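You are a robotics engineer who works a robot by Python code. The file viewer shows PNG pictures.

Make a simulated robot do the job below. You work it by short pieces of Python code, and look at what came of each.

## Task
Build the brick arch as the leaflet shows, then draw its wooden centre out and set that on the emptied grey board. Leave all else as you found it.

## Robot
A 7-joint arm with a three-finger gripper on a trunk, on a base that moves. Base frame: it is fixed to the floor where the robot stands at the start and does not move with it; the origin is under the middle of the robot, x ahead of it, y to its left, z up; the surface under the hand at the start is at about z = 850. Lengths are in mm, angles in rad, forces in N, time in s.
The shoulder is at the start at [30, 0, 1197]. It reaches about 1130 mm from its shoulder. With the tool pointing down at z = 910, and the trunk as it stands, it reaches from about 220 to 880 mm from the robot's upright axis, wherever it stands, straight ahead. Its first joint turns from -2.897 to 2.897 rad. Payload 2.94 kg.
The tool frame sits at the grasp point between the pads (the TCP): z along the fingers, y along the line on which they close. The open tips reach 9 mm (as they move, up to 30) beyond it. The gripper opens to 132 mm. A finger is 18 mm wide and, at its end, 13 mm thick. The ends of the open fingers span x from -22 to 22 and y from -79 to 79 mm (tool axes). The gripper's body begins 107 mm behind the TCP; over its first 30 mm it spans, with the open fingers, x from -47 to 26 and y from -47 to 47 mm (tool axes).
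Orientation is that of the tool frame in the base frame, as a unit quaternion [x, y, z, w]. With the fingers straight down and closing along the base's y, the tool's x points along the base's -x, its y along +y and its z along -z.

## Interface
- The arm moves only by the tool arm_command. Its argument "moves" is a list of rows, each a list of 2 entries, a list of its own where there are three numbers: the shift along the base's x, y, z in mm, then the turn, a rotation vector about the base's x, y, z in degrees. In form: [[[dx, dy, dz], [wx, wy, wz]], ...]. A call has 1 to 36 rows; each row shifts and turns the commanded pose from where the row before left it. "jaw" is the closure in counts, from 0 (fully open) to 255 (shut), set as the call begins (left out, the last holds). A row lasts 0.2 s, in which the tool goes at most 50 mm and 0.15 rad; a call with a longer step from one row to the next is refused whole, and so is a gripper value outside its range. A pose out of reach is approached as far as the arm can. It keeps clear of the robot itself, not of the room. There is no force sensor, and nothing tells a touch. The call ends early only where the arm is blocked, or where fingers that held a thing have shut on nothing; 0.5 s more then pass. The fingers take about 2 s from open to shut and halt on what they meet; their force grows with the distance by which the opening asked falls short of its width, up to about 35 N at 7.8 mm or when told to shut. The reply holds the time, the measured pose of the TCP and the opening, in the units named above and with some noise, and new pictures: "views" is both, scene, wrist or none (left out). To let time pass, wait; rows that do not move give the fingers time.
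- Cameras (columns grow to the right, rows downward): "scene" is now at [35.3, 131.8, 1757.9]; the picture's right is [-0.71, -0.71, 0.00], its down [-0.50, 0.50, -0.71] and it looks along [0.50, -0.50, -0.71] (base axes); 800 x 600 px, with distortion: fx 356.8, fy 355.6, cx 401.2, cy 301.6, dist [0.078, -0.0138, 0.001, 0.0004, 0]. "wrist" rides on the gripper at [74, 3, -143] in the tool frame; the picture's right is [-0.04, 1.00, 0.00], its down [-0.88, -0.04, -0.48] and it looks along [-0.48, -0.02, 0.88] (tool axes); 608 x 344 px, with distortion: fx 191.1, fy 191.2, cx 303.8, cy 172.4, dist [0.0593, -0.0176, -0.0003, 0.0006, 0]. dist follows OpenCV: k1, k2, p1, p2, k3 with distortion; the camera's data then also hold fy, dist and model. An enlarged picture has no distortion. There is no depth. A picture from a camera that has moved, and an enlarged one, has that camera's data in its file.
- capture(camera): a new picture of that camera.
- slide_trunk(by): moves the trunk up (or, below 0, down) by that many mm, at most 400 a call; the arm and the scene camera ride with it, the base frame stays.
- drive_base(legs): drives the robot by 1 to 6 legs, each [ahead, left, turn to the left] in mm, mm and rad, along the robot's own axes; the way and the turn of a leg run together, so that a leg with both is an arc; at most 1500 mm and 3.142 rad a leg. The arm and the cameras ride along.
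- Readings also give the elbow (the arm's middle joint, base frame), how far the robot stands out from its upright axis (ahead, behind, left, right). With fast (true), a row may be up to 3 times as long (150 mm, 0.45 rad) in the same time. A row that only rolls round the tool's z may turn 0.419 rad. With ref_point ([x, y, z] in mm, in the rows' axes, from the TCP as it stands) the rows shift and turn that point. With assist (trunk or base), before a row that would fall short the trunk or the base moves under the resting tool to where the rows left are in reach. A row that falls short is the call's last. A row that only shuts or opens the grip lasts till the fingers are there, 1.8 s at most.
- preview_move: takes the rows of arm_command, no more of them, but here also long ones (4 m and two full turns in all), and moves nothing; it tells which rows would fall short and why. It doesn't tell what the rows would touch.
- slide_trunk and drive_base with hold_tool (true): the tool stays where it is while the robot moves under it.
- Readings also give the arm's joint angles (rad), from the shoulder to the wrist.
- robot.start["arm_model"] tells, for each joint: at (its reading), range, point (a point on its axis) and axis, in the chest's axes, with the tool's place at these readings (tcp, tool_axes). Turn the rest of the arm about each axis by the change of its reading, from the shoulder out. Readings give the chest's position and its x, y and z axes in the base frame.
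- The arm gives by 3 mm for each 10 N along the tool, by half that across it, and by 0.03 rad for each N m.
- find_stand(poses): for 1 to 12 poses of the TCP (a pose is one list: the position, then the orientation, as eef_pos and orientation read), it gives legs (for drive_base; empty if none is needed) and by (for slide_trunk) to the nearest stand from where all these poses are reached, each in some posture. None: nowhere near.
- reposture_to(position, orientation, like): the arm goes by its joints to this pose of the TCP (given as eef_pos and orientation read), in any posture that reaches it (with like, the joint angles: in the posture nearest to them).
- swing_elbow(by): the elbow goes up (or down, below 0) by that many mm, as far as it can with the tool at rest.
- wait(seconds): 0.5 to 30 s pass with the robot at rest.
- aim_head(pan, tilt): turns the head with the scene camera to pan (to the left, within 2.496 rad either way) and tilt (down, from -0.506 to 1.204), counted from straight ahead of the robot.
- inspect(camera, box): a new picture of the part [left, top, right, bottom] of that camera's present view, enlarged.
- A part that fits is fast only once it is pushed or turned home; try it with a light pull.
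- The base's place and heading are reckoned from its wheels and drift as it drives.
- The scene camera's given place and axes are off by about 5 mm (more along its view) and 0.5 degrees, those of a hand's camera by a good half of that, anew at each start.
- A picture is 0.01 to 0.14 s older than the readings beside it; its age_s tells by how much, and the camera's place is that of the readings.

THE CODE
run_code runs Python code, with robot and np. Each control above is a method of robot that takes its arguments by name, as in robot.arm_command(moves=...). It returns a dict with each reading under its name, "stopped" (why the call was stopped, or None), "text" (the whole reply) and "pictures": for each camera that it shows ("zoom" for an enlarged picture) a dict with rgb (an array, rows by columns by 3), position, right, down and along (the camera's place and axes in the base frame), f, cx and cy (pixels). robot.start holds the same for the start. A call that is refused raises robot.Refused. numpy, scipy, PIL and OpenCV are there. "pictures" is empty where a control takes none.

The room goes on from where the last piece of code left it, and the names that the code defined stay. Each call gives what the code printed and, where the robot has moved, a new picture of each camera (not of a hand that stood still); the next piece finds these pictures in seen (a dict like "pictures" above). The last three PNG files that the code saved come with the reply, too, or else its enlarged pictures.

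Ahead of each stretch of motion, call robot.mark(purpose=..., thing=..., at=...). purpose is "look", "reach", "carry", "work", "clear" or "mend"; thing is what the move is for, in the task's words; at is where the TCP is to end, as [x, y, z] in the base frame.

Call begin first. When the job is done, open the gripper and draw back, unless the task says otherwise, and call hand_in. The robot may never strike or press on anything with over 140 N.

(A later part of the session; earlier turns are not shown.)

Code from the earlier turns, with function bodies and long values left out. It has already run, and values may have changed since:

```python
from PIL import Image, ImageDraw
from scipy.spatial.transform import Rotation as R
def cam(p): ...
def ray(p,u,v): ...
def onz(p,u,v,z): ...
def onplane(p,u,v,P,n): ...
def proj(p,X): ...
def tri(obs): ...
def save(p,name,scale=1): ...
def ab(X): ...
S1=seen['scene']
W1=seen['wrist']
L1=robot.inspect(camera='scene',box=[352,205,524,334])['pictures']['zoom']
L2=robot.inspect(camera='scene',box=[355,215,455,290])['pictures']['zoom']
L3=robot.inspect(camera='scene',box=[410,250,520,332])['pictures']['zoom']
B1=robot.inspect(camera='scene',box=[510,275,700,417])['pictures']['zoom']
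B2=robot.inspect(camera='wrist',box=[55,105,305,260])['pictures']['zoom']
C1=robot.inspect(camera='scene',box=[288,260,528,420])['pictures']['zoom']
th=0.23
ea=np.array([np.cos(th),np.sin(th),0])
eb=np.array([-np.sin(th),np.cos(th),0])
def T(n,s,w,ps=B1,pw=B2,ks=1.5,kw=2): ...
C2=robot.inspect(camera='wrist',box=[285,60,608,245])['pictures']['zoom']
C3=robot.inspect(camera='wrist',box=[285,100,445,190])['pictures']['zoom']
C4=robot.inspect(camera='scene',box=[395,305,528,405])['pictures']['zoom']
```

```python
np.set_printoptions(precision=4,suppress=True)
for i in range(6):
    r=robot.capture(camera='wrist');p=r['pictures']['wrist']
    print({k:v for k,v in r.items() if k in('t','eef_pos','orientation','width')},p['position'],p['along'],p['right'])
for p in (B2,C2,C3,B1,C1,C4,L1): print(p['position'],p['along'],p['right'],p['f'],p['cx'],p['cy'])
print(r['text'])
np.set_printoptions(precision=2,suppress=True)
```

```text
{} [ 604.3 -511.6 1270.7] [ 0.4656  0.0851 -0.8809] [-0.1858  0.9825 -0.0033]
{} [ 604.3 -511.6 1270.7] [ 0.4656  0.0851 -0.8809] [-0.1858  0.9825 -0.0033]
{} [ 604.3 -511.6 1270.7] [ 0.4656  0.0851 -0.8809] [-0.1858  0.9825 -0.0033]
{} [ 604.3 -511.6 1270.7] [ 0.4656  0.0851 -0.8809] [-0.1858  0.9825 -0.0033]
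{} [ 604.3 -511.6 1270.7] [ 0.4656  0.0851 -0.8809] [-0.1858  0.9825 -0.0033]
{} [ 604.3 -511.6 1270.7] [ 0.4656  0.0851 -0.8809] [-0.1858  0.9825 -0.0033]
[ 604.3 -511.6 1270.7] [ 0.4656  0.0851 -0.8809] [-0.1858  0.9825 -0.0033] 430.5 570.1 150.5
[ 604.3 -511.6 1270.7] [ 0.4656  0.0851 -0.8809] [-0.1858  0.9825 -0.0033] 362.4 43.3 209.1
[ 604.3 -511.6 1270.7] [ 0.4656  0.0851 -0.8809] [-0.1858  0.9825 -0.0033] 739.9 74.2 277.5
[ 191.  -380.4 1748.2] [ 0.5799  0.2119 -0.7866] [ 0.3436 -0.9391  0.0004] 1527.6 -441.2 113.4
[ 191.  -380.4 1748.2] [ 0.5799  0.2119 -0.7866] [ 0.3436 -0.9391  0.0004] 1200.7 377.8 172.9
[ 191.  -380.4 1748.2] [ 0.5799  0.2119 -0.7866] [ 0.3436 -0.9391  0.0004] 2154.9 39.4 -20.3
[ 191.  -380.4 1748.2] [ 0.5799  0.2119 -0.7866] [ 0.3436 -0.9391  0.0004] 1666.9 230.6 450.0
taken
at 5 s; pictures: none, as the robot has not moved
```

```python
from scipy.optimize import least_squares
Rab=np.stack([ea,eb,[0,0,1.]],1)   # work frame (a,b,z) -> base
def Rz(t): return R.from_rotvec([0,0,t]).as_matrix()
def Rx(t): return R.from_rotvec([t,0,0]).as_matrix()
P={};PR={}
def addp(n,v,s=None):
    P[n]=float(v)
    if s: PR[n]=(float(v),s)
for c,(sp,sr) in dict(scene=(5,.009),wrist=(2.5,.005)).items():
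    for i in range(3): addp(f'{c}_t{i}',0,sp*(1.5 if i==2 else 1));addp(f'{c}_r{i}',0,sr)
VIEWS={}
def addview(n,c,p):
    VIEWS[n]=(c,Rab.T@p['position'],Rab.T@R.from_matrix(np.stack([p['right'],p['down'],p['along']],1)).as_matrix())
    for i in range(3): addp(f'{n}_t{i}',0,0.8);addp(f'{n}_r{i}',0,.0015)
def vpose(P,n):
    c,o,M=VIEWS[n]
    t=np.array([P[f'{c}_t{i}']+P[f'{n}_t{i}'] for i in range(3)]);w=[P[f'{c}_r{i}']+P[f'{n}_r{i}'] for i in range(3)]
    return o+M@t,M@R.from_rotvec(w).as_matrix()
addview('s1','scene',S1);addview('w1','wrist',W1)
for n,v in dict(sa=612,sb=-370,sz=866,syaw=0,l1=152,l2=250,ai=253,ao=275,af=-15,ak=70,ah=15,bf=-108,bk=88,bw=277,bh=18,cr=150,cf=-5,ck=70,cz=10,rf=-40,rw=55,rh=4).items(): addp(n,v,30 if n!='syaw' else .1)
for n,v in dict(L=100,t0=44,ang=np.pi/11,D=50,gz=858,LK=120).items(): addp(n,v,20 if n!='ang' else .05)
BR=dict(Y00=(0,0),R01=(0,1),Y02=(0,2),R10=(1,0),R11=(1,1),Y12=(1,2),R20=(2,0),R21=(2,1),Y22=(2,2),R30=(3,0),B32=(3,2))
for n,(i,j) in BR.items(): addp(n+'a',587+86*i,30);addp(n+'b',-705-122*j,30);addp(n+'y',0,.05)
def brick_local(P,key=False):
    # origin: middle of the thin end's bottom edge; thick end toward -b; lying on a bed face
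    L=P['LK'] if key else P['L'];t0=P.get('t0K',P['t0']) if key else P['t0'];g=P.get('angK',P['ang']) if key else P['ang'];D=P['D']
    q=dict(nb=(0,0),kb=(-L,0),nt=(t0*np.sin(g/2),t0*np.cos(g/2)))
    q['kt']=(q['nt'][0]-L*np.cos(g),q['nt'][1]+L*np.sin(g))
    return {k+s:np.array([x,v[0],v[1]]) for k,v in q.items() for s,x in (('f',-D/2),('k',D/2))}
def site_local(P):
    d={}
    for s,g in (('L',1),('R',-1)):
        d['li'+s]=(0,g*P['l1'],0);d['lo'+s]=(0,g*P['l2'],0)
        for f in 'fk':
            for io in 'io':
                for tb,z in (('t',P['ah']),('b',0)): d['ab'+f+io+tb+s]=(P['a'+f],g*P['a'+io],z)
            d['bp'+f+'t'+s]=(P['b'+f],g*P['bw'],0);d['bp'+f+'b'+s]=(P['b'+f],g*P['bw'],-P['bh'])
            d['c'+f+s]=(P['c'+f],g*P['cr']+P.get('cb',0),P['cz'])
        d['rt'+s]=(P['rf'],g*P['rw'],P['rh']);d['rb'+s]=(P['rf'],g*P['rw'],0)
    return d
def points(P):
    X={};M=Rz(P['syaw']);o=np.array([P['sa'],P['sb'],P['sz']])
    for k,v in site_local(P).items(): X[k]=o+M@np.array(v)
    bl=brick_local(P);bk=brick_local(P,True)
    for n in BR:
        M=Rz(P[n+'y']);o=np.array([P[n+'a'],P[n+'b'],P['gz']])
        for k,v in (bk if n[0]=='B' else bl).items(): X[n+k]=o+M@v
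    return X
OBS=[]
def ob(view,p,k,d):
    for n,(u,v) in d.items():
        OBS.append((view,n,(((u+.5)/k-.5)-p['cx'])/p['f'],(((v+.5)/k-.5)-p['cy'])/p['f'],p['f']))
ob('s1',B1,1.5,dict(Y00ntf=(172,632),Y00ntk=(161,524),Y00ktf=(445,625),Y00ktk=(425,515),Y00nbf=(158,682),Y00kbf=(406,709),R01ntf=(487,666),R01ntk=(466,556),R01ktf=(773,660),R01ktk=(741,547),R01nbf=(462,715),R01kbf=(714,743),Y02ntf=(806,700),Y02ntk=(776,589),Y02ktf=(1109,696),Y02ktk=(1064,581),Y02nbf=(770,749),Y02kbf=(1029,777),R10ntf=(152,455),R10ktf=(410,444),R10ktk=(392,346),R10ntk=(143,360),R10nbf=(140,511),R20ntf=(134,299),R20ntk=(126,212),R20nbf=(124,356),R11ntf=(451,487),R11ktf=(720,476),R11ktk=(693,376),Y12ntf=(752,518),Y12ntk=(725,418),Y12ktf=(1037,508),Y12ktk=(998,405),Y22ntf=(705,355),Y22ntk=(680,264),Y22ktf=(973,339),Y22ktk=(938,247),R21ktf=(672,311),R21ktk=(648,220),B32ntf=(661,206),B32ntk=(639,124),B32ktf=(981,183),B32ktk=(947,99),R30ntk=(111,77)))
ob('w1',B2,2,dict(Y00ntf=(1007,84),Y00ntk=(1017,197),Y00ktf=(748,110),Y00ktk=(778,230),Y00nbf=(1004,62),Y00kbf=(790,69),R01ntf=(712,95),R01ntk=(743,206),R01ktf=(436,121),R01ktk=(484,239),Y02ntf=(420,105),Y02ktf=(126,132),Y02ktk=(194,247),Y02nbf=(476,81),Y02kbf=(263,87),R10ntf=(1024,263),R10ktf=(795,298),R10ktk=(819,394),R10ntk=(1033,358),R20ntf=(1040,406),R20ntk=(1048,487),R20ktf=(833,448),R20ktk=(853,530),R30ktf=(864,577),R30ktk=(880,644),R30ntk=(1060,598),Y12ktf=(237,317),Y12ktk=(292,410),Y12ntf=(499,280),Y22ktf=(327,467),R21ntk=(817,495),B32ntk=(639,609)))
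ob('s1',C1,1.5,dict(loL=(124,483),liL=(299,501),bpftL=(33,626),bpfbL=(41,645),bpktL=(125,355),abkotL=(110,364),abkitL=(147,367),abfotL=(71,482),abfitL=(110,486),abfibL=(114,500),rtL=(473,567),rbL=(473,573)))
ob('s1',C4,1.5,dict(liR=(629,517),loR=(965,553),abkitR=(974,334),abkotR=(1044,338),abfitR=(988,563),abfotR=(1061,570),abfibR=(976,587),abfobR=(1049,596),abkibR=(963,360),bpftR=(1069,852),bpfbR=(1056,883),bpktR=(1032,318),cfR=(622,514),rtR=(281,563),rbR=(280,573)))
ob('w1',C3,2,dict(liR=(571,247),loR=(197,260),abfotR=(106,236),abfitR=(188,234),abkitR=(193,515),abkotR=(113,517),abfobR=(107,219),abfibR=(186,218),bpktR=(118,547),cfR=(600,236),ckR=(574,480),rtR=(987,116)))
ob('w1',C2,2,dict(loL=(1084,241),abfibL=(1103,219),abfitL=(1146,225),abfotL=(1186,224),abkitL=(1056,368),bpftR=(57,94)))
EOBS=[]
def resid(P,detail=False):
    X=points(P);V={n:vpose(P,n) for n in VIEWS};out=[]
    for v,n,x,y,f in OBS:
        o,M=V[v];c=(X[n]-o)@M;e=np.array([c[0]/c[2]-x,c[1]/c[2]-y])*f/0.8;out.append(e)
        if detail and np.abs(e).max()>2: print(v,n,e)
    for v,n1,n2,xy,f in EOBS:
        o,M=V[v];l=np.cross((X[n1]-o)@M,(X[n2]-o)@M);l/=np.hypot(l[0],l[1]);out.append((xy@l[:2]+l[2])*f)
    return np.concatenate(out)
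SD={}
def solve(free=None):
    names=free or list(P)
    def fn(x):
        Q=dict(P);Q.update(zip(names,x));e=resid(Q)
        e=np.sign(e)*np.sqrt(4*np.log1p(e*e/4))
        return np.concatenate([e,[(Q[n]-PR[n][0])/PR[n][1] for n in names if n in PR]])
    s=least_squares(fn,[P[n] for n in names],x_scale=[PR[n][1] if n in PR else 1 for n in names],max_nfev=40)
    P.update(zip(names,map(float,s.x)));SD.update(zip(names,np.sqrt(np.diag(np.linalg.pinv(s.jac.T@s.jac)))))
    print('rms',np.sqrt(np.mean(s.fun**2)),len(s.fun))
def show(ns): print('  '.join(f'{n}={P[n]:.4g}±{SD.get(n,0):.2g}' for n in ns))
solve();resid(P,True);show(P)
```

```text
rms 0.5479318833030141 327
w1 R20ntf [0.73 2.83]
s1 bpfbR [-3.23 -0.57]
w1 abkotR [ 3.22 -0.6 ]
w1 rtR [6.63 0.62]
w1 abkitL [-2.64  0.53]
scene_t0=1.077±3.4  scene_r0=0.002145±0.0028  scene_t1=-1.343±3  scene_r1=-0.001637±0.0032  scene_t2=-3.982±6.1  scene_r2=0.005882±0.0036  wrist_t0=0.119±2.2  wrist_r0=0.004255±0.0027  wrist_t1=0.3308±2.2  wrist_r1=0.004643±0.0024  wrist_t2=2.431±3.4  wrist_r2=-0.0002824±0.0037  s1_t0=0.02759±0.79  s1_r0=5.959e-05±0.0015  s1_t1=-0.03442±0.79  s1_r1=-4.547e-05±0.0015  s1_t2=-0.04535±0.8  s1_r2=0.0001634±0.0015  w1_t0=0.01219±0.79  w1_r0=0.0003829±0.0015  w1_t1=0.03388±0.79  w1_r1=0.0004179±0.0014  w1_t2=0.1106±0.8  w1_r2=-2.542e-05±0.0015  sa=591.9±3.3  sb=-364.7±3.4  sz=879.4±5.7  syaw=-0.006189±0.0042  l1=162.3±1.6  l2=262.6±2.6  ai=265.3±2.7  ao=286.5±2.9  af=-11.76±0.28  ak=68.09±0.75  ah=16.53±0.42  bf=-92.06±0.98  bk=86.37±0.94  bw=287.5±2.9  bh=21.62±0.96  cr=158.5±1.6  cf=-6.598±0.57  ck=63.04±0.95  cz=12.9±1.1  rf=-31.72±0.49  rw=58.93±0.65  rh=5.732±0.95  L=100.2±1  t0=44.02±0.63  ang=0.2946±0.0044  D=49.36±0.52  gz=867.5±5.8  LK=125.7±1.3  Y00a=583.9±3.1  Y00b=-701.7±2.6  Y00y=-0.01024±0.0054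  R01a=583±3.2  R01b=-824.4±3.3  R01y=-0.008962±0.0054  Y02a=582.2±3.4  Y02b=-946.9±4.2  Y02y=-0.009618±0.0053  R10a=666.4±3.6  R10b=-702.3±2.7  R10y=-0.01437±0.0063  R11a=665.4±3.7  R11b=-825.1±3.3  R11y=-0.01414±0.0074  Y12a=664.6±3.9  Y12b=-947.2±4.2  Y12y=-0.01216±0.0061  R20a=747.9±4.2  R20b=-702.7±2.8  R20y=-0.01731±0.0083  R21a=748.4±4.4  R21b=-825.5±3.5  R21y=-0.02078±0.01  Y22a=746.7±4.4  Y22b=-947.9±4.3  Y22y=-0.009371±0.0071  R30a=830.2±4.9  R30b=-703.6±3  R30y=-0.01212±0.012  B32a=828.9±5.1  B32b=-948.2±4.4  B32y=-0.01307±0.0069
at 5 s; pictures: none, as the robot has not moved
```

```python
R0=np.array([[0,1,0],[1,0,0],[0,0,-1.]]).T
def Rt(yaw,lean): return Rz(yaw)@Rx(lean)@R0
def rd(r): return Rab.T@np.array(r['eef_pos']),Rab.T@R.from_quat(r['orientation']).as_matrix()
CMD=dict(p=Rab.T@np.array([675.7,-498.1,1127.2]),R=Rab.T@R.from_quat([-0.115,0.993,-0.001,0.0]).as_matrix())
LOG=[]
def plan(wps,p0=None,M0=None,blend=40,vmax=46,wmax=.142,acc=16,vend=None):
    """wps: (pos, rot[, speed limit on the leg]); corners are rounded"""
    ps=[CMD['p'] if p0 is None else p0]+[np.array(w[0],float) for w in wps];Ms=[CMD['R'] if M0 is None else M0]+[w[1] for w in wps]
    K=vmax/wmax;pp=[];qq=[];vv=[]
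    for i in range(len(wps)):
        w=R.from_matrix(Ms[i+1]@Ms[i].T).as_rotvec();n=max(1,int(round(max(np.linalg.norm(ps[i+1]-ps[i]),K*np.linalg.norm(w))*2)))
        t=np.arange(1,n+1)/n
        pp.append(ps[i]+t[:,None]*(ps[i+1]-ps[i]));qq.append((R.from_rotvec(t[:,None]*w)*R.from_matrix(Ms[i])).as_quat());vv.append(np.full(n,wps[i][2] if len(wps[i])>2 else vmax))
    pp=np.vstack([ps[0]]+pp);qq=np.vstack([R.from_matrix(Ms[0]).as_quat()]+qq);vv=np.concatenate([[vv[0][0]]]+vv).astype(float)
    for i in range(1,len(qq)):
        if qq[i]@qq[i-1]<0: qq[i]*=-1
    Z=np.hstack([pp,qq]);N=len(Z);cs=np.vstack([np.zeros(7),np.cumsum(Z,0)]);i=np.arange(N);h=np.minimum(np.minimum(i,N-1-i)//2,int(blend*2))
    Z=(cs[i+h+1]-cs[i-h])/(2*h+1)[:,None];Rs=R.from_quat(Z[:,3:])
    ds=np.maximum(np.linalg.norm(np.diff(Z[:,:3],axis=0),axis=1),K*(Rs[1:]*Rs[:-1].inv()).magnitude())+1e-9
    v=vv.copy();v[0]=2;v[-1]=2 if vend is None else vend
    for j in range(1,N): v[j]=min(v[j],np.sqrt(v[j-1]**2+2*acc*ds[j-1]))
    for j in range(N-2,-1,-1): v[j]=min(v[j],np.sqrt(v[j+1]**2+2*acc*ds[j]))
    t=np.concatenate([[0],np.cumsum(2*ds/(v[1:]+v[:-1]))]);n=max(1,int(np.ceil(t[-1])));tt=np.linspace(0,t[-1],n+1)
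    Y=np.stack([np.interp(tt,t,Z[:,k]) for k in range(7)],1);Rs=R.from_quat(Y[:,3:])
    rows=[[(Rab@(Y[j+1,:3]-Y[j,:3])).tolist(),np.degrees(Rab@(Rs[j+1]*Rs[j].inv()).as_rotvec()).tolist()] for j in range(n)]
    return rows,Y[:,:3],Rs.as_matrix()
def report(r):
    p,M=rd(r);e=p-CMD['p'];w=R.from_matrix(M@CMD['R'].T).as_rotvec();LOG.append((CMD['p'].copy(),CMD['R'].copy(),p,M,r['width']))
    print('t',r['t'],'stopped',r['stopped'],'pos',p,'err',e,'rot err mrad',w*1000,'width',r['width'],'q',r['joint angles'],'trunk',r['trunk travel left (down, up)'])
def go(wps,jaw=None,views='none',**k):
    rows,ps,Ms=plan(wps,**k);kw={} if jaw is None else dict(jaw=jaw)
    for i in range(0,len(rows),36):
        r=robot.arm_command(moves=rows[i:i+36],views=views,**kw);j=min(i+36,len(rows));CMD['p']=ps[j];CMD['R']=Ms[j]
        if r['stopped']: print(r['text']);break
    print(len(rows),'rows',end=' ');report(r);return r
def grip(j):
    r=robot.arm_command(moves=[[[0,0,0],[0,0,0]]],jaw=j);report(r);return r
def mark(pu,thing,p): robot.mark(purpose=pu,thing=thing,at=[round(float(x),1) for x in Rab@np.array(p,float)])
def prev(wps):
    ps=[CMD['p']]+[np.array(w[0],float) for w in wps];Ms=[CMD['R']]+[w[1] for w in wps]
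    return robot.preview_move(moves=[[(Rab@(ps[i+1]-ps[i])).tolist(),np.degrees(Rab@R.from_matrix(Ms[i+1]@Ms[i].T).as_rotvec()).tolist()] for i in range(len(wps))])['text']
d=np.radians
print(CMD)
print(prev([((583,-878,1000),Rt(0,0)),((583,-878,915),Rt(0,0)),((617,-580,925),Rt(0,0)),((560,-370,1150),Rt(d(90),0)),((617,-150,1100),Rt(d(179),0)),((617,-150,925),Rt(d(179),0))]))
print(prev([((830,-800,1000),Rt(0,d(40))),((830,-765,915),Rt(0,d(40))),((830,-1030,915),Rt(0,d(50))),((617,-365,1200),Rt(0,d(-32))),((617,-365,1130),Rt(0,d(-32)))]))
print(prev([((617,-300,1200),Rt(d(179),d(-25))),((617,-300,1100),Rt(d(179),d(-25)))]))
F1=robot.inspect(camera='scene',box=[485,245,618,345])['pictures']['zoom'];save(F1,'a.png',1.5)
```

```text
{'p': array([ 544.35, -639.03, 1127.2 ]), 'R': array([[-1., -0., -0.],
       [-0.,  1., -0.],
       [ 0., -0., -1.]])}
every row is in reach
would fall short: row 3, 4 (row 3: the arm is stretched; short by 176.0 mm and 0.122 rad; another posture of the arm reaches the last pose; with assist the robot looks for a place from which the rows are in reach)
every row is in reach
at 5 s; pictures: scene, wrist, a.png
```

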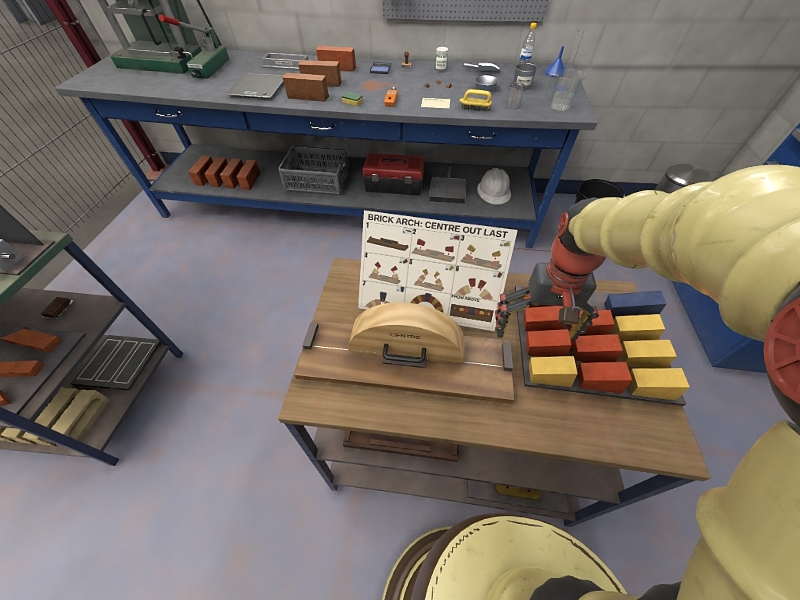

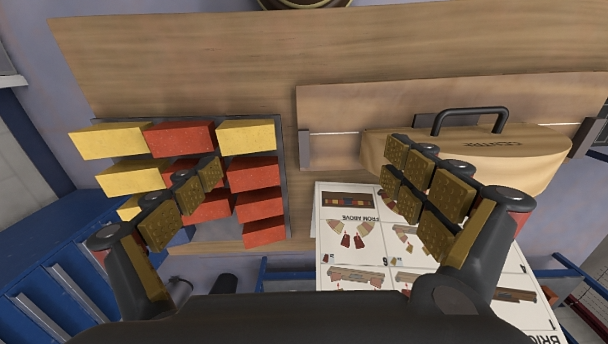

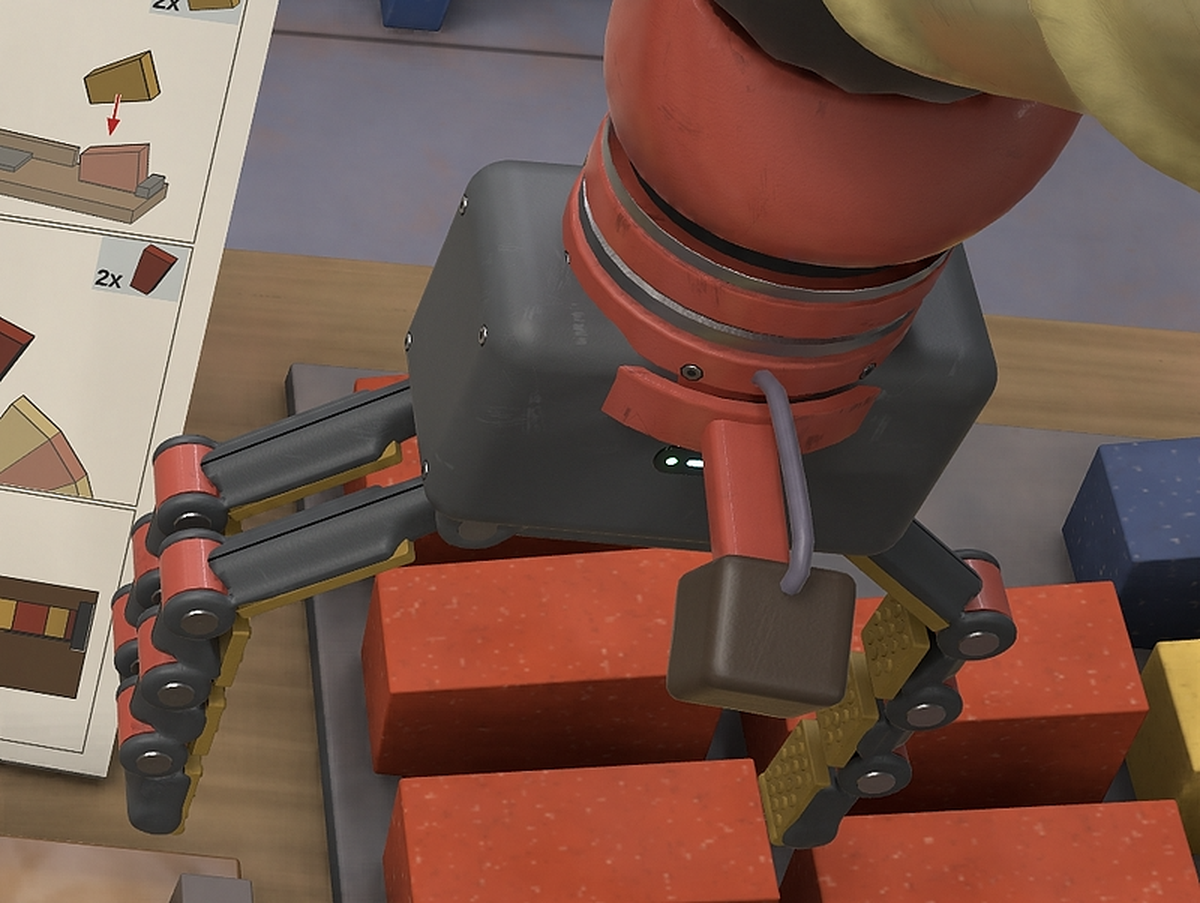

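```python
mark('reach','red brick',(583,-878,915))
r=go([((583,-878,1040),Rt(-.009,0)),((583,-878,990),Rt(-.009,0))],jaw=130,views='both')
print(r['text'])
```

```text
15 rows t 9.3 stopped None pos [ 582.03 -879.04  991.9 ] err [-0.97 -1.04  1.9 ] rot err mrad [ 2.81 -0.34  0.  ] width 64.8 q [0.485, 0.333, 0.433, 1.637, 0.007, 0.737, 1.089] trunk [-261.0, 279.0]
t: 9.3
eef_pos: [767.1, -723.2, 991.9]
orientation: [0.625, 0.781, 0.001, -0.001]
width: 64.8
joint angles: [0.485, 0.333, 0.433, 1.637, 0.007, 0.737, 1.089]
elbow: [462.9, -646.5, 1541.9]
joints allow a turn about the tool's z of: [1.92, -4.014]
trunk travel left (down, up): [-261.0, 279.0]
robot x, y, heading: [186.9, -590.6, 0.23]
stands out: [602.0, 272.0, 279.0, 327.0]
chest position: [190.8, -588.5, 1196.7]
chest axes: [[0.9735, 0.2288, -0.0044], [-0.2288, 0.9735, 0.0011], [0.0045, 0.0, 1.0]]
head pan, tilt: [0.12, 0.902]
at 9 s; pictures: scene, wrist
```

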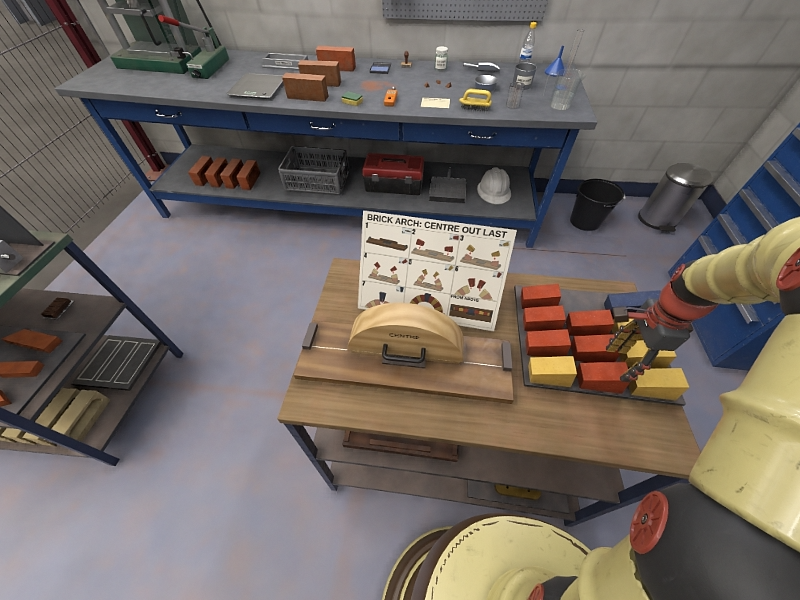

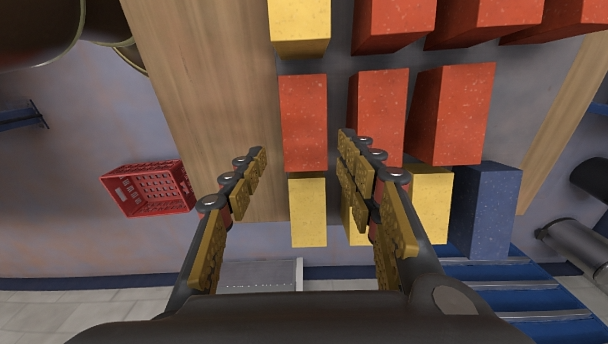

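```python
S2=seen['scene'];W2=seen['wrist'];addview('s2','scene',S2);addview('w2','wrist',W2)
from scipy.ndimage import map_coordinates,gaussian_filter
from scipy.spatial import ConvexHull
def zoom(c,box): return robot.inspect(camera=c,box=[int(x) for x in box])['pictures']['zoom']
def pj(view,p,X,Q=None):
    o,M=vpose(Q or P,view) if isinstance(view,str) else view
    c=(np.atleast_2d(X)-o)@M;return np.stack([c[:,0]/c[:,2]*p['f']+p['cx'],c[:,1]/c[:,2]*p['f']+p['cy']],1),c[:,2]
BE=[('nt'+s,'kt'+s) for s in 'fk']+[('nb'+s,'kb'+s) for s in 'fk']+[('nt'+s,'nb'+s) for s in 'fk']+[('kt'+s,'kb'+s) for s in 'fk']+[(q+'f',q+'k') for q in('nt','kt','nb','kb')]
def hidden(o,Xs,hulls,eps=.6):
    h=np.zeros(len(Xs),bool);D=Xs-o
    for E in hulls:
        n=E[:,:3];c=E[:,3]+eps;den=D@n.T;num=-(n@o+c)
        with np.errstate(all='ignore'): t=num/den
        t0=np.where(den<0,t,0).max(1);t1=np.where(den>0,t,1).min(1);h|=np.maximum(t0,0)<np.minimum(t1,1)
    return h
def find_edge(view,p,A,B,hulls,rng=5,n=12,thr=4,mask=None):
    if '_g' not in p: p['_g']=gaussian_filter(p['rgb'].astype(float),(.7,.7,0))
    im=p['_g'];o=(vpose(P,view) if isinstance(view,str) else view)[0]
    t=np.linspace(.1,.9,n);Xs=A+t[:,None]*(B-A);uv,z=pj(view,p,Xs)
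    if z.min()<20: return np.zeros((0,2))
    d_=uv[-1]-uv[0];l=np.linalg.norm(d_)
    if l<14: return np.zeros((0,2))
    d_/=l;nn=np.array([-d_[1],d_[0]]);ok=~hidden(o,Xs,hulls)&(uv[:,0]>rng+4)&(uv[:,0]<im.shape[1]-rng-5)&(uv[:,1]>rng+4)&(uv[:,1]<im.shape[0]-rng-5)
    out=[];s=np.arange(-rng-1,rng+1.01,.25)
    for q in uv[ok]:
        g=q+s[:,None,None]*nn+np.arange(-2,3)[None,:,None]*d_
        pr=np.stack([map_coordinates(im[...,c],[g[...,1],g[...,0]],order=1).mean(1) for c in range(3)],1)
        gr=np.linalg.norm(pr[4:]-pr[:-4],axis=1);j=gr.argmax()
        if gr[j]<thr or j<3 or j>len(gr)-4: continue
        w=np.maximum(gr[j-3:j+4]-.6*gr[j],0);out.append(q+nn*(w@s[2:-2][j-3:j+4]/w.sum()))
    return np.array(out).reshape(-1,2)
def box_h(lo,hi,o,M): return ConvexHull(np.array([o+M@np.array([x,y,z]) for x in(lo[0],hi[0]) for y in(lo[1],hi[1]) for z in(lo[2],hi[2])])).equations
def hand_hulls(o,M,w,body=True):
    h=[box_h((-25,w/2-1,-55),(25,w/2+22,33),o,M),box_h((-13,-w/2-22,-55),(13,-w/2+1,33),o,M),box_h((-26,20,-110),(26,w/2+22,-50),o,M),box_h((-14,-w/2-22,-110),(14,-20,-50),o,M)]
    h.append(box_h((-50,-55,-330),(100,55,-100),o,M) if body else box_h((-50,-50,-200),(28,50,-104),o,M));return h
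def centre_hull():
    o=np.array([P['sa'],P['sb'],P['sz']]);M=Rz(P['syaw'])
    return ConvexHull(np.array([o+M@np.array([x,(P['cr']+1.5)*np.cos(t),(P['cr']+1.5)*np.sin(t)]) for x in(P['cf'],P['ck']) for t in np.linspace(.08,np.pi-.08,25)])).equations
SE=[]
for s in 'LR':
    SE+=[(f'abf{i}{t}{s}',f'abk{i}{t}{s}') for i,t in('it','ot','ib')]+[(f'ab{f}it{s}',f'ab{f}ot{s}') for f in 'fk']
def edges(view,p,bricks,extra=[],hand=None,rng=5,name=None,k=1.5,wt=1.,more=[]):
    X=points(P);H=[ConvexHull(np.array([X[n+q] for q in brick_local(P)])).equations for n in bricks]+(hand or [])+[centre_hull()]+more
    im=Image.fromarray(p['rgb']).resize((int(p['rgb'].shape[1]*k),int(p['rgb'].shape[0]*k)),Image.LANCZOS);D=ImageDraw.Draw(im);out=[]
    for n1,n2 in [(n+e[0],n+e[1]) for n in bricks for e in BE]+extra:
        uv=find_edge(view,p,X[n1],X[n2],H,rng)
        if len(uv)>=4:
            out.append((view,n1,n2,(uv-[p['cx'],p['cy']])/p['f'],p['f']*wt))
            q=(pj(view,p,[X[n1],X[n2]])[0]+.5)*k-.5;D.line([tuple(q[0]),tuple(q[1])],fill=(0,255,255))
            for u,v in (uv+.5)*k-.5: D.ellipse([u-1,v-1,u+1,v+1],fill=(255,0,255))
    if name: im.save(name)
    return out
ON=list(BR)
Z2a=zoom('wrist',[250,55,535,265]);Z2b=zoom('wrist',[240,0,560,175]);Z2s=zoom('scene',[510,275,700,417])
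PICS=[('s1',B1,list(ON),[],hand_hulls(np.array([544,-639,1127.]),Rt(d(90),0),132)),('w1',B2,list(ON),[],hand_hulls(np.array([544,-639,1127.]),Rt(d(90),0),132,False)),
('w2',Z2a,list(ON),[],hand_hulls(CMD['p'],CMD['R'],65,False)),('w2',Z2b,list(ON),[],hand_hulls(CMD['p'],CMD['R'],65,False)),('s2',Z2s,list(ON),[],hand_hulls(CMD['p'],CMD['R'],65))]
edges(*PICS[2],rng=10,name='a.png',k=2);edges(*PICS[4],rng=10,name='b.png')
```

```text
at 9 s; pictures: a.png, b.png
```

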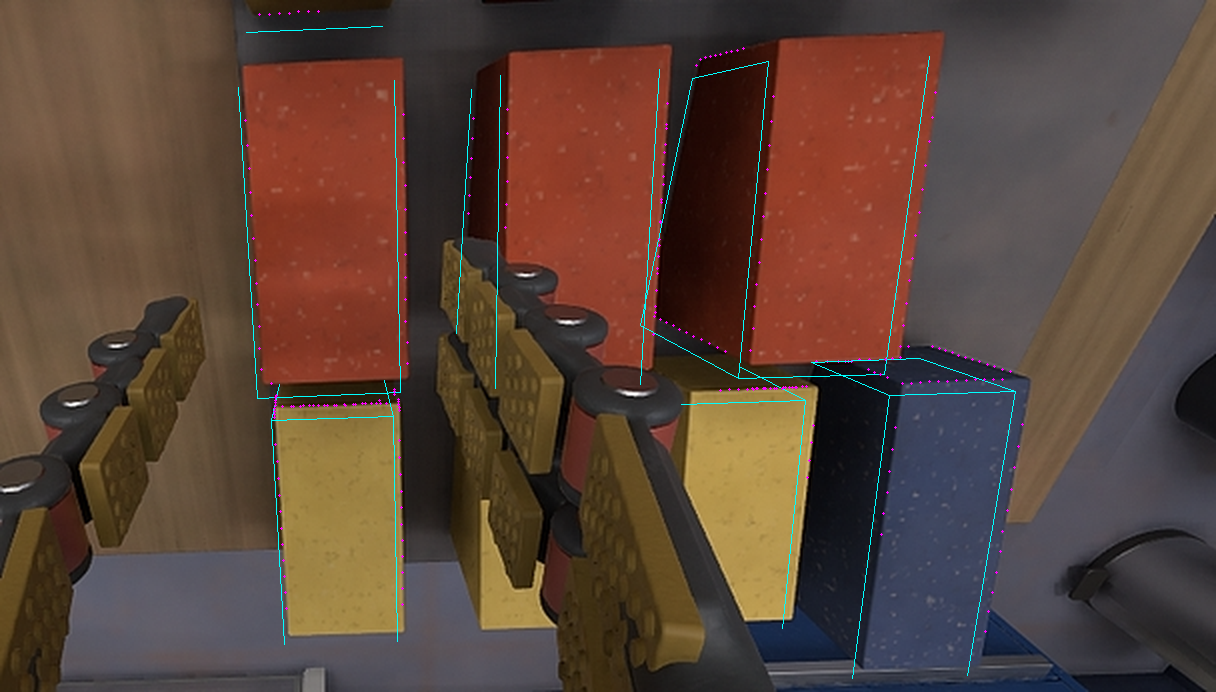

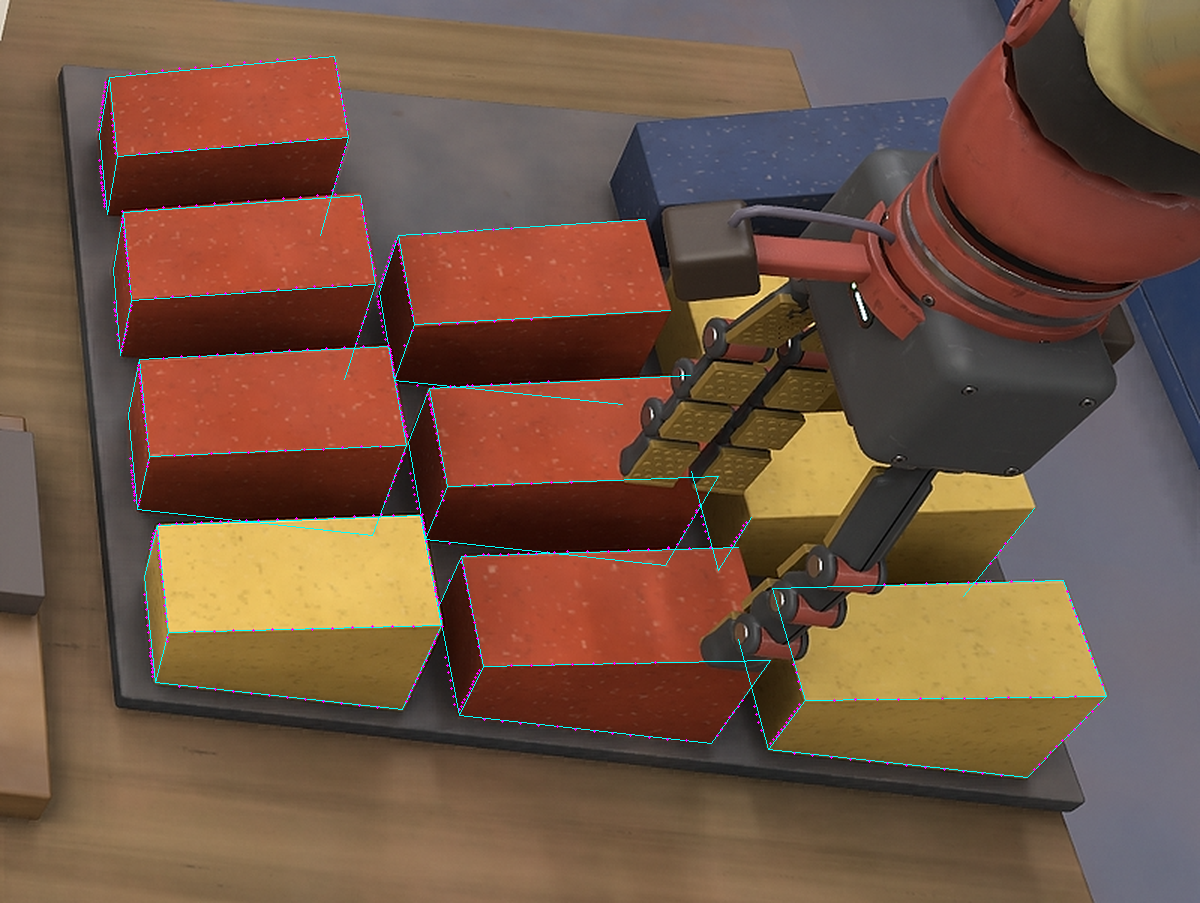

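```python
ob('w2',Z2a,2,dict(R01ntf=(243,66),R01ntk=(402,58),R01ktf=(264,383),R01ktk=(408,377),R11ntf=(510,53),R11ntk=(671,45),R21ntf=(780,40),R21ntk=(943,32),R21ktf=(750,364),R21ktk=(899,359),Y02ntf=(276,406),Y02ktf=(289,635),Y02ktk=(404,631),B32ntf=(902,383),B32ntk=(1028,378),Y22ntk=(816,387),Y22ktk=(793,619)))
import time
t0=time.time();solve()
for rng in(4,3):
    EOBS[:]=[e for a in PICS for e in edges(*a,rng=rng,wt=1.2)];solve()
print(time.time()-t0)
show(P);edges(*PICS[2],rng=3,name='a.png',k=2);
F2=zoom('wrist',[190,105,420,235]);save(F2,'b.png',2)
```

```text
rms 0.5358808722801055 373
rms 0.5945871837546087 2842
rms 0.5108795270856574 2824
10.925039768218994
scene_t0=0.967±2.6  scene_r0=0.002301±0.0013  scene_t1=-3.298±2.3  scene_r1=-0.002629±0.0026  scene_t2=-0.3298±4.2  scene_r2=0.005488±0.0032  wrist_t0=2.063±1.1  wrist_r0=0.003125±0.0013  wrist_t1=2.379±1.5  wrist_r1=0.004655±0.0021  wrist_t2=4.769±2.7  wrist_r2=-0.001253±0.0035  s1_t0=0.158±0.64  s1_r0=9.36e-05±0.0011  s1_t1=-0.0926±0.68  s1_r1=-0.0003007±0.0011  s1_t2=-0.3011±0.63  s1_r2=0.0002177±0.0011  w1_t0=0.2538±0.78  w1_r0=5.762e-05±0.0012  w1_t1=-0.08142±0.75  w1_r1=0.001599±0.0011  w1_t2=0.2309±0.71  w1_r2=0.000152±0.0011  sa=594.7±2  sb=-363.1±2.5  sz=879.8±3.8  syaw=-0.00544±0.0039  l1=161.9±0.97  l2=262±1.5  ai=264.6±1.5  ao=285.8±1.7  af=-11.73±0.27  ak=67.89±0.52  ah=16.51±0.39  bf=-91.95±0.64  bk=86.14±0.64  bw=286.8±1.7  bh=21.55±0.96  cr=158.2±0.96  cf=-6.7±0.58  ck=62.78±0.81  cz=13.13±1.1  rf=-31.66±0.41  rw=58.86±0.41  rh=5.677±0.94  L=100.6±0.57  t0=45.29±0.28  ang=0.2863±0.0012  D=49.49±0.29  gz=866.1±3.8  LK=126±0.74  Y00a=587.2±1.2  Y00b=-699.4±1  Y00y=-0.004783±0.0041  R01a=586.6±1.2  R01b=-821.6±1  R01y=-0.006601±0.004  Y02a=585.8±1.3  Y02b=-943.8±1.4  Y02y=-0.006897±0.004  R10a=669.4±1.5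  R10b=-699.9±1.2  R10y=-0.006374±0.0042  R11a=668.7±1.5  R11b=-822.1±1.2  R11y=-0.006071±0.0043  Y12a=668.1±1.7  Y12b=-944.2±1.5  Y12y=-0.008633±0.0043  R20a=751.4±1.9  R20b=-700.4±1.5  R20y=-0.0077±0.0044  R21a=750.9±1.9  R21b=-822.5±1.5  R21y=-0.007576±0.0043  Y22a=750.1±2.1  Y22b=-944.8±1.7  Y22y=-0.006634±0.0048  R30a=833.5±2.4  R30b=-700.8±1.8  R30y=-0.001802±0.0047  B32a=832.1±2.5  B32b=-945.2±2  B32y=-0.004909±0.0046  s2_t0=-0.1335±0.64  s2_r0=-3.058e-05±0.0011  s2_t1=0.008002±0.69  s2_r1=0.0002315±0.0011  s2_t2=0.2976±0.63  s2_r2=-6.54e-05±0.0011  w2_t0=-0.04244±0.78  w2_r0=0.0002236±0.0012  w2_t1=0.325±0.75  w2_r1=-0.00118±0.0011  w2_t2=-0.01376±0.73  w2_r2=-0.0002647±0.0011
at 9 s; pictures: a.png, b.png
```

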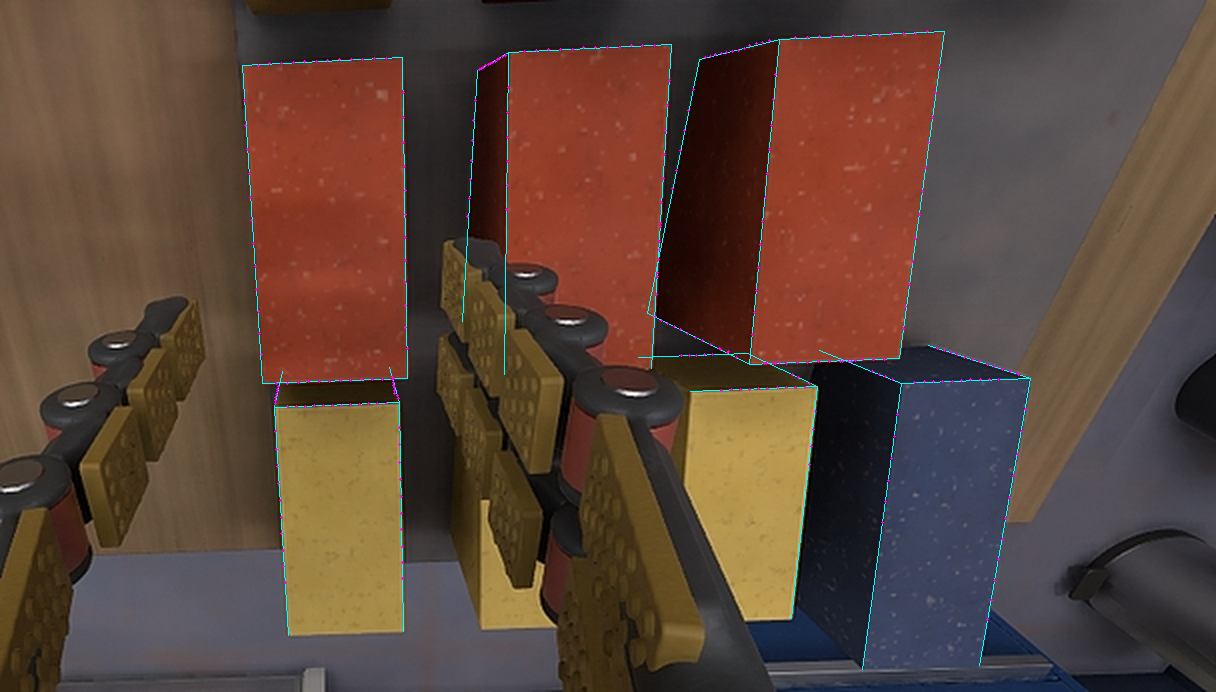

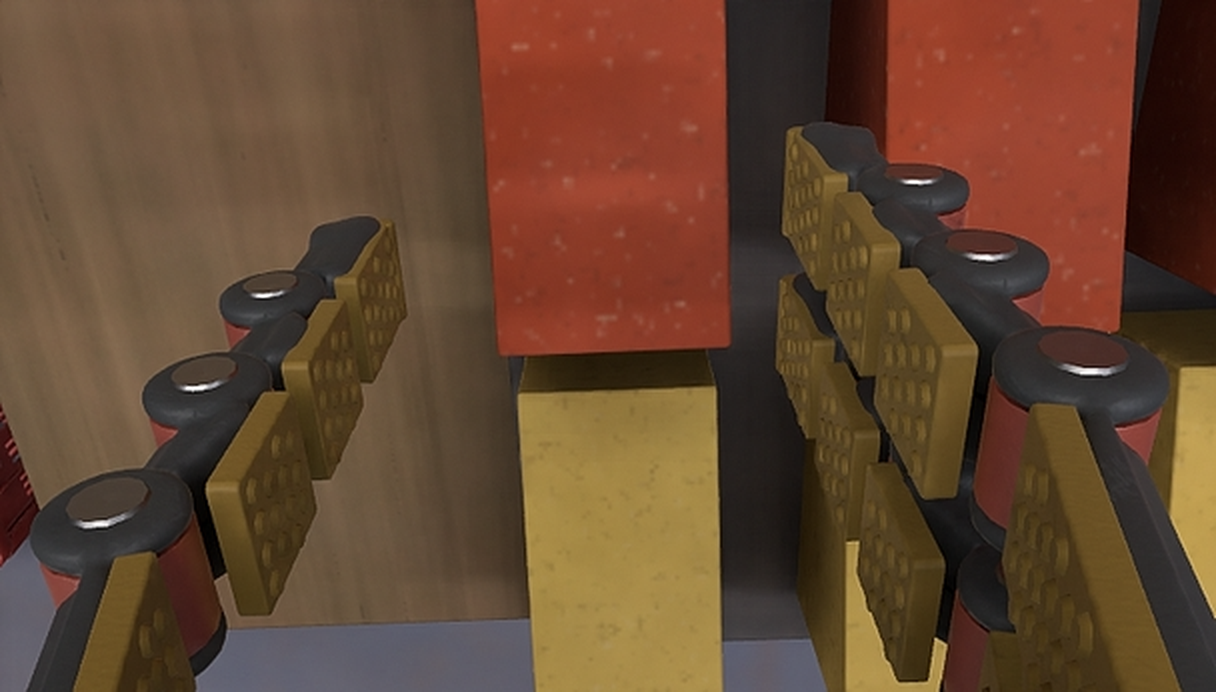

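```python
def vray(view,p,u,v,k=1):
    o,M=vpose(P,view) if isinstance(view,str) else view
    dd=M@np.array([((u+.5)/k-.5-p['cx'])/p['f'],((v+.5)/k-.5-p['cy'])/p['f'],1]);return o,dd/np.linalg.norm(dd)
def intool(view,p,u,v,k,x):
    o,dd=vray(view,p,u,v,k);o=CMD['R'].T@(o-CMD['p']);dd=CMD['R'].T@dd;return o+dd*(x-o[0])/dd[0]
for uv,x in [((398,226),9),((406,315),-9),((786,131),22),((784,230),4),((780,281),-4),((777,357),-22),((238,487),9),((272,612),-9),((945,352),22),((921,495),4),((920,568),-4),((903,678),-22),((969,187),21),((1049,265),21),((1168,375),21),((220,298),8),((143,392),8)]:
    print(uv,intool('w2',F2,*uv,2,x))
for v in('w2',):
    print(CMD['R'].T@(VIEWS[v][1]-CMD['p']),CMD['R'].T@(vpose(P,v)[0]-CMD['p']))
def tri2(obs):
    A=np.zeros((3,3));b=np.zeros(3);rs=[]
    for a in obs:
        o,dd=vray(*a);M=np.eye(3)-np.outer(dd,dd);A+=M;b+=M@o;rs.append((o,M))
    X=np.linalg.solve(A,b);return X,[round(float(np.linalg.norm(M@(X-o))),1) for o,M in rs]
for s,w in [((741,631),(270,283)),((780,601),(205,372)),((819,565),(109,499)),((649,411),(915,174)),((680,374),(976,244)),((714,332),(1082,349))]:
    X,e=tri2([('s2',Z2s,*s,1.5),('w2',F2,*w,2)]);print(CMD['R'].T@(X-CMD['p']),e)
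```

```text
(398, 226) [  9.   -31.04  16.24]
(406, 315) [ -9.   -32.71  20.07]
(786, 131) [22.   32.31 17.2 ]
(784, 230) [ 4.   33.3  20.59]
(780, 281) [-4.   32.46 17.41]
(777, 357) [-22.   33.6  23.6]
(238, 487) [  9.   -34.29 -57.76]
(272, 612) [ -9.   -34.81 -56.  ]
(945, 352) [ 22.    34.89 -58.71]
(921, 495) [  4.    35.25 -56.23]
(920, 568) [ -4.    35.45 -58.16]
(903, 678) [-22.    35.98 -55.93]
(969, 187) [ 21.    52.68 -10.02]
(1049, 265) [ 21.    52.93 -37.24]
(1168, 375) [ 21.    53.71 -62.75]
(220, 298) [  8.   -52.74  -8.11]
(143, 392) [  8.   -53.11 -35.39]
[  72.      2.84 -145.9 ] [  67.29    4.66 -142.98]
[ 10.17 -44.83  -8.96] [0.2, 0.2]
[  9.03 -45.85 -33.92] [0.5, 0.5]
[  9.02 -46.25 -60.46] [0.8, 0.8]
[ 24.19  44.27 -13.11] [0.0, 0.0]
[ 25.04  43.26 -40.33] [0.1, 0.1]
[ 27.18  41.71 -70.06] [0.7, 0.7]
at 9 s; pictures: none, as the robot has not moved
```

```python
CMD['p']=CMD['p']+np.array([-.3,-1.5,2.3]);LOG.clear()
def bpose(n): return np.array([P[n+'a'],P[n+'b'],P['gz']]),Rz(P[n+'y'])
def grasp(n,lean,s=55,h=40):
    o,M=bpose(n);return o+M@np.array([0,-s,h]),M@Rx(lean)@R0
g,Mg=grasp('R01',0)
mark('reach','red brick',g)
r=go([(g+[0,0,60],Mg),(g,Mg,22)],jaw=137,blend=10,views='wrist')
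W3=r['pictures']['wrist'];addview('w3','wrist',W3)
Z3=zoom('wrist',[180,40,520,260])
PICS.append(('w3',Z3,list(ON),[],hand_hulls(CMD['p'],CMD['R'],61,False)))
edges(*PICS[-1],rng=8,name='a.png',k=2)
r=grip(185)
Z3g=zoom('wrist',[180,40,520,260]);save(Z3g,'b.png',2)
```

```text
6 rows t 10.8 stopped None pos [ 585.31 -876.42  903.6 ] err [-0.92  0.23 -2.45] rot err mrad [ 4.38  0.9  -2.4 ] width 60.7 q [0.48, 0.45, 0.497, 1.599, 0.009, 0.595, 1.093] trunk [-261.0, 279.0]
t 11.7 stopped None pos [ 585.41 -876.44  903.9 ] err [-0.82  0.2  -2.15] rot err mrad [-4.38 -0.9  -0.84] width 50.1 q [0.476, 0.447, 0.499, 1.6, -0.003, 0.59, 1.107] trunk [-261.0, 279.0]
at 12 s; pictures: scene, wrist, a.png, b.png
```

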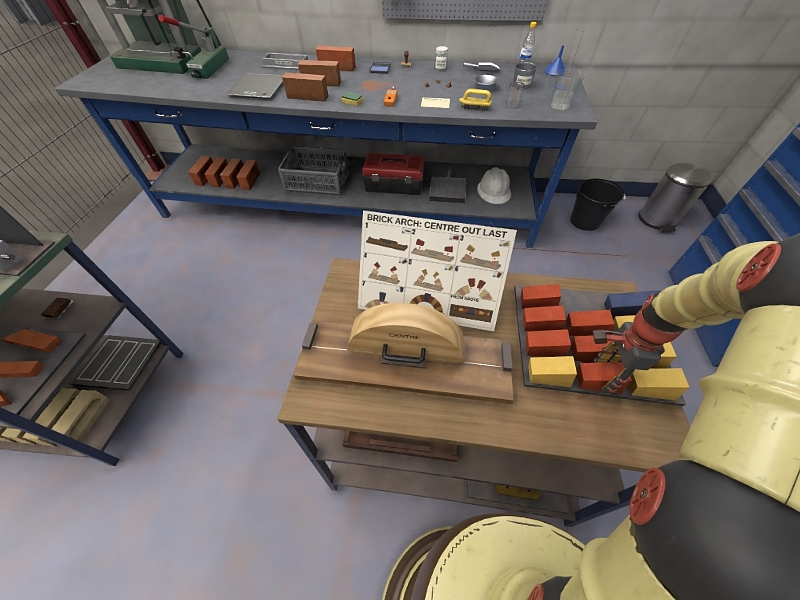

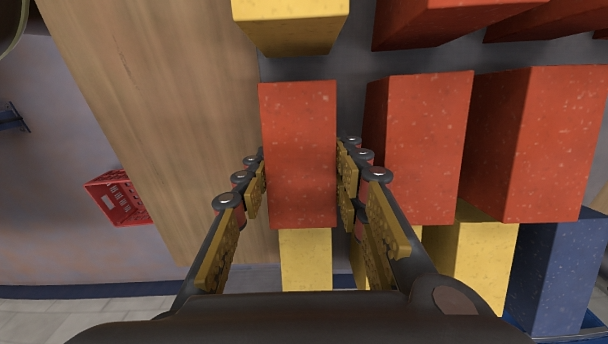

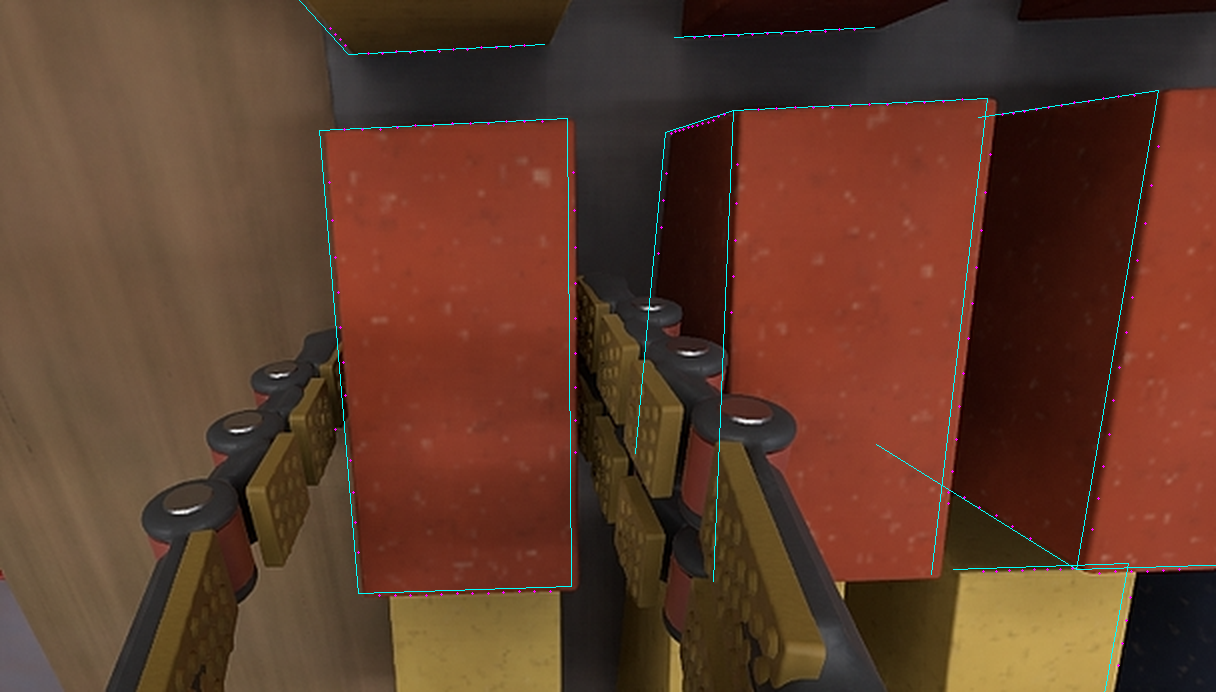

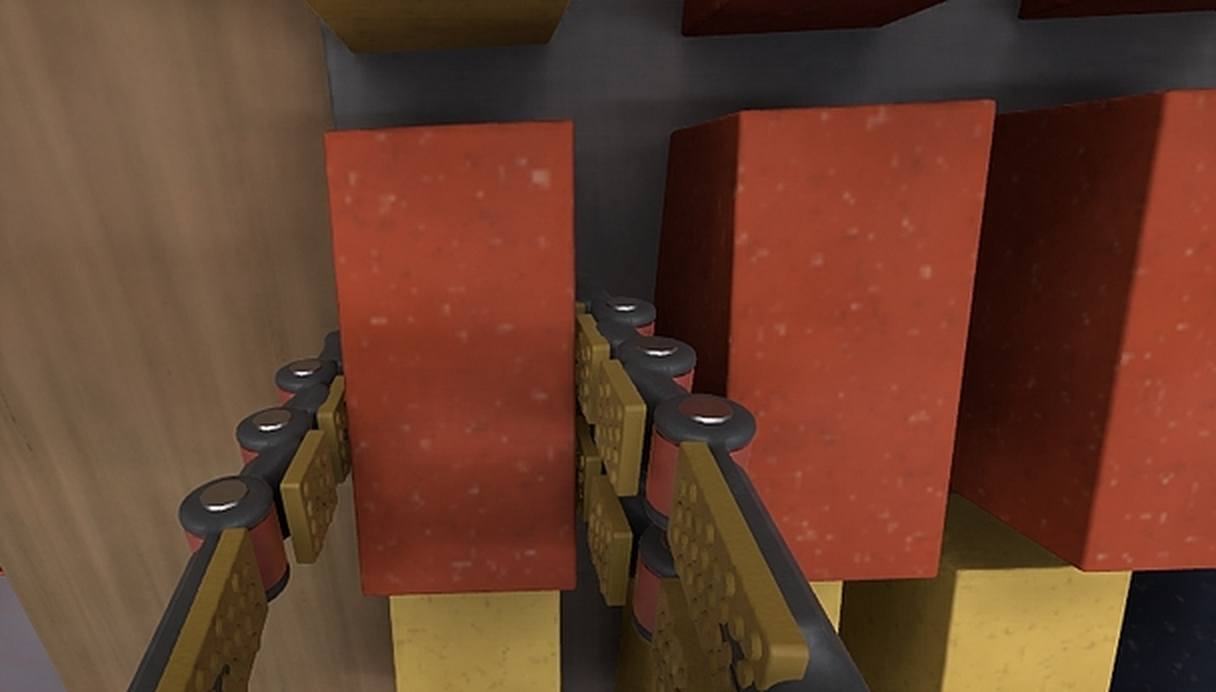

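```python
ON.remove('R01')
TH=np.pi/11
def site(): return np.array([P['sa'],P['sb'],P['sz']]),Rz(P['syaw'])
def seat(side,k,r=161.3,mid=28.):
    o,M=site();Mb=M@(Rz(np.pi) if side=='L' else np.eye(3))@Rx(-k*TH)
    return o+M@np.array([mid,0,0])+Mb@np.array([0,-r,0]),Mb
def tool_for(ob_,Mb,G): return ob_+Mb@G[0],Mb@G[1]
G=(np.array([0,-55,38.]),R0)
t,Mt=tool_for(*seat('R',0),G)
mark('carry','red brick',t)
p=CMD['p']
r=go([(p+[0,0,115],CMD['R']),(np.array([t[0],t[1]-2,p[2]+115]),Mt),(t+[0,-2,35],Mt,30)],blend=30,views='both')
W4=r['pictures']['wrist'];S4=r['pictures']['scene'];addview('w4','wrist',W4);addview('s4','scene',S4)
Z4=zoom('wrist',[130,30,480,260]);Z4s=zoom('scene',[395,305,528,405]);save(Z4,'a.png',2);save(Z4s,'b.png',1.5)
```

```text
13 rows t 15.4 stopped None pos [ 620.83 -583.91  953.2 ] err [-0.67 -2.33  0.39] rot err mrad [-1.57 -1.24 -2.  ] width 49.3 q [-0.052, 0.309, 0.506, 1.688, 0.002, 0.63, 1.63] trunk [-261.0, 279.0]
at 15 s; pictures: scene, wrist, a.png, b.png
```

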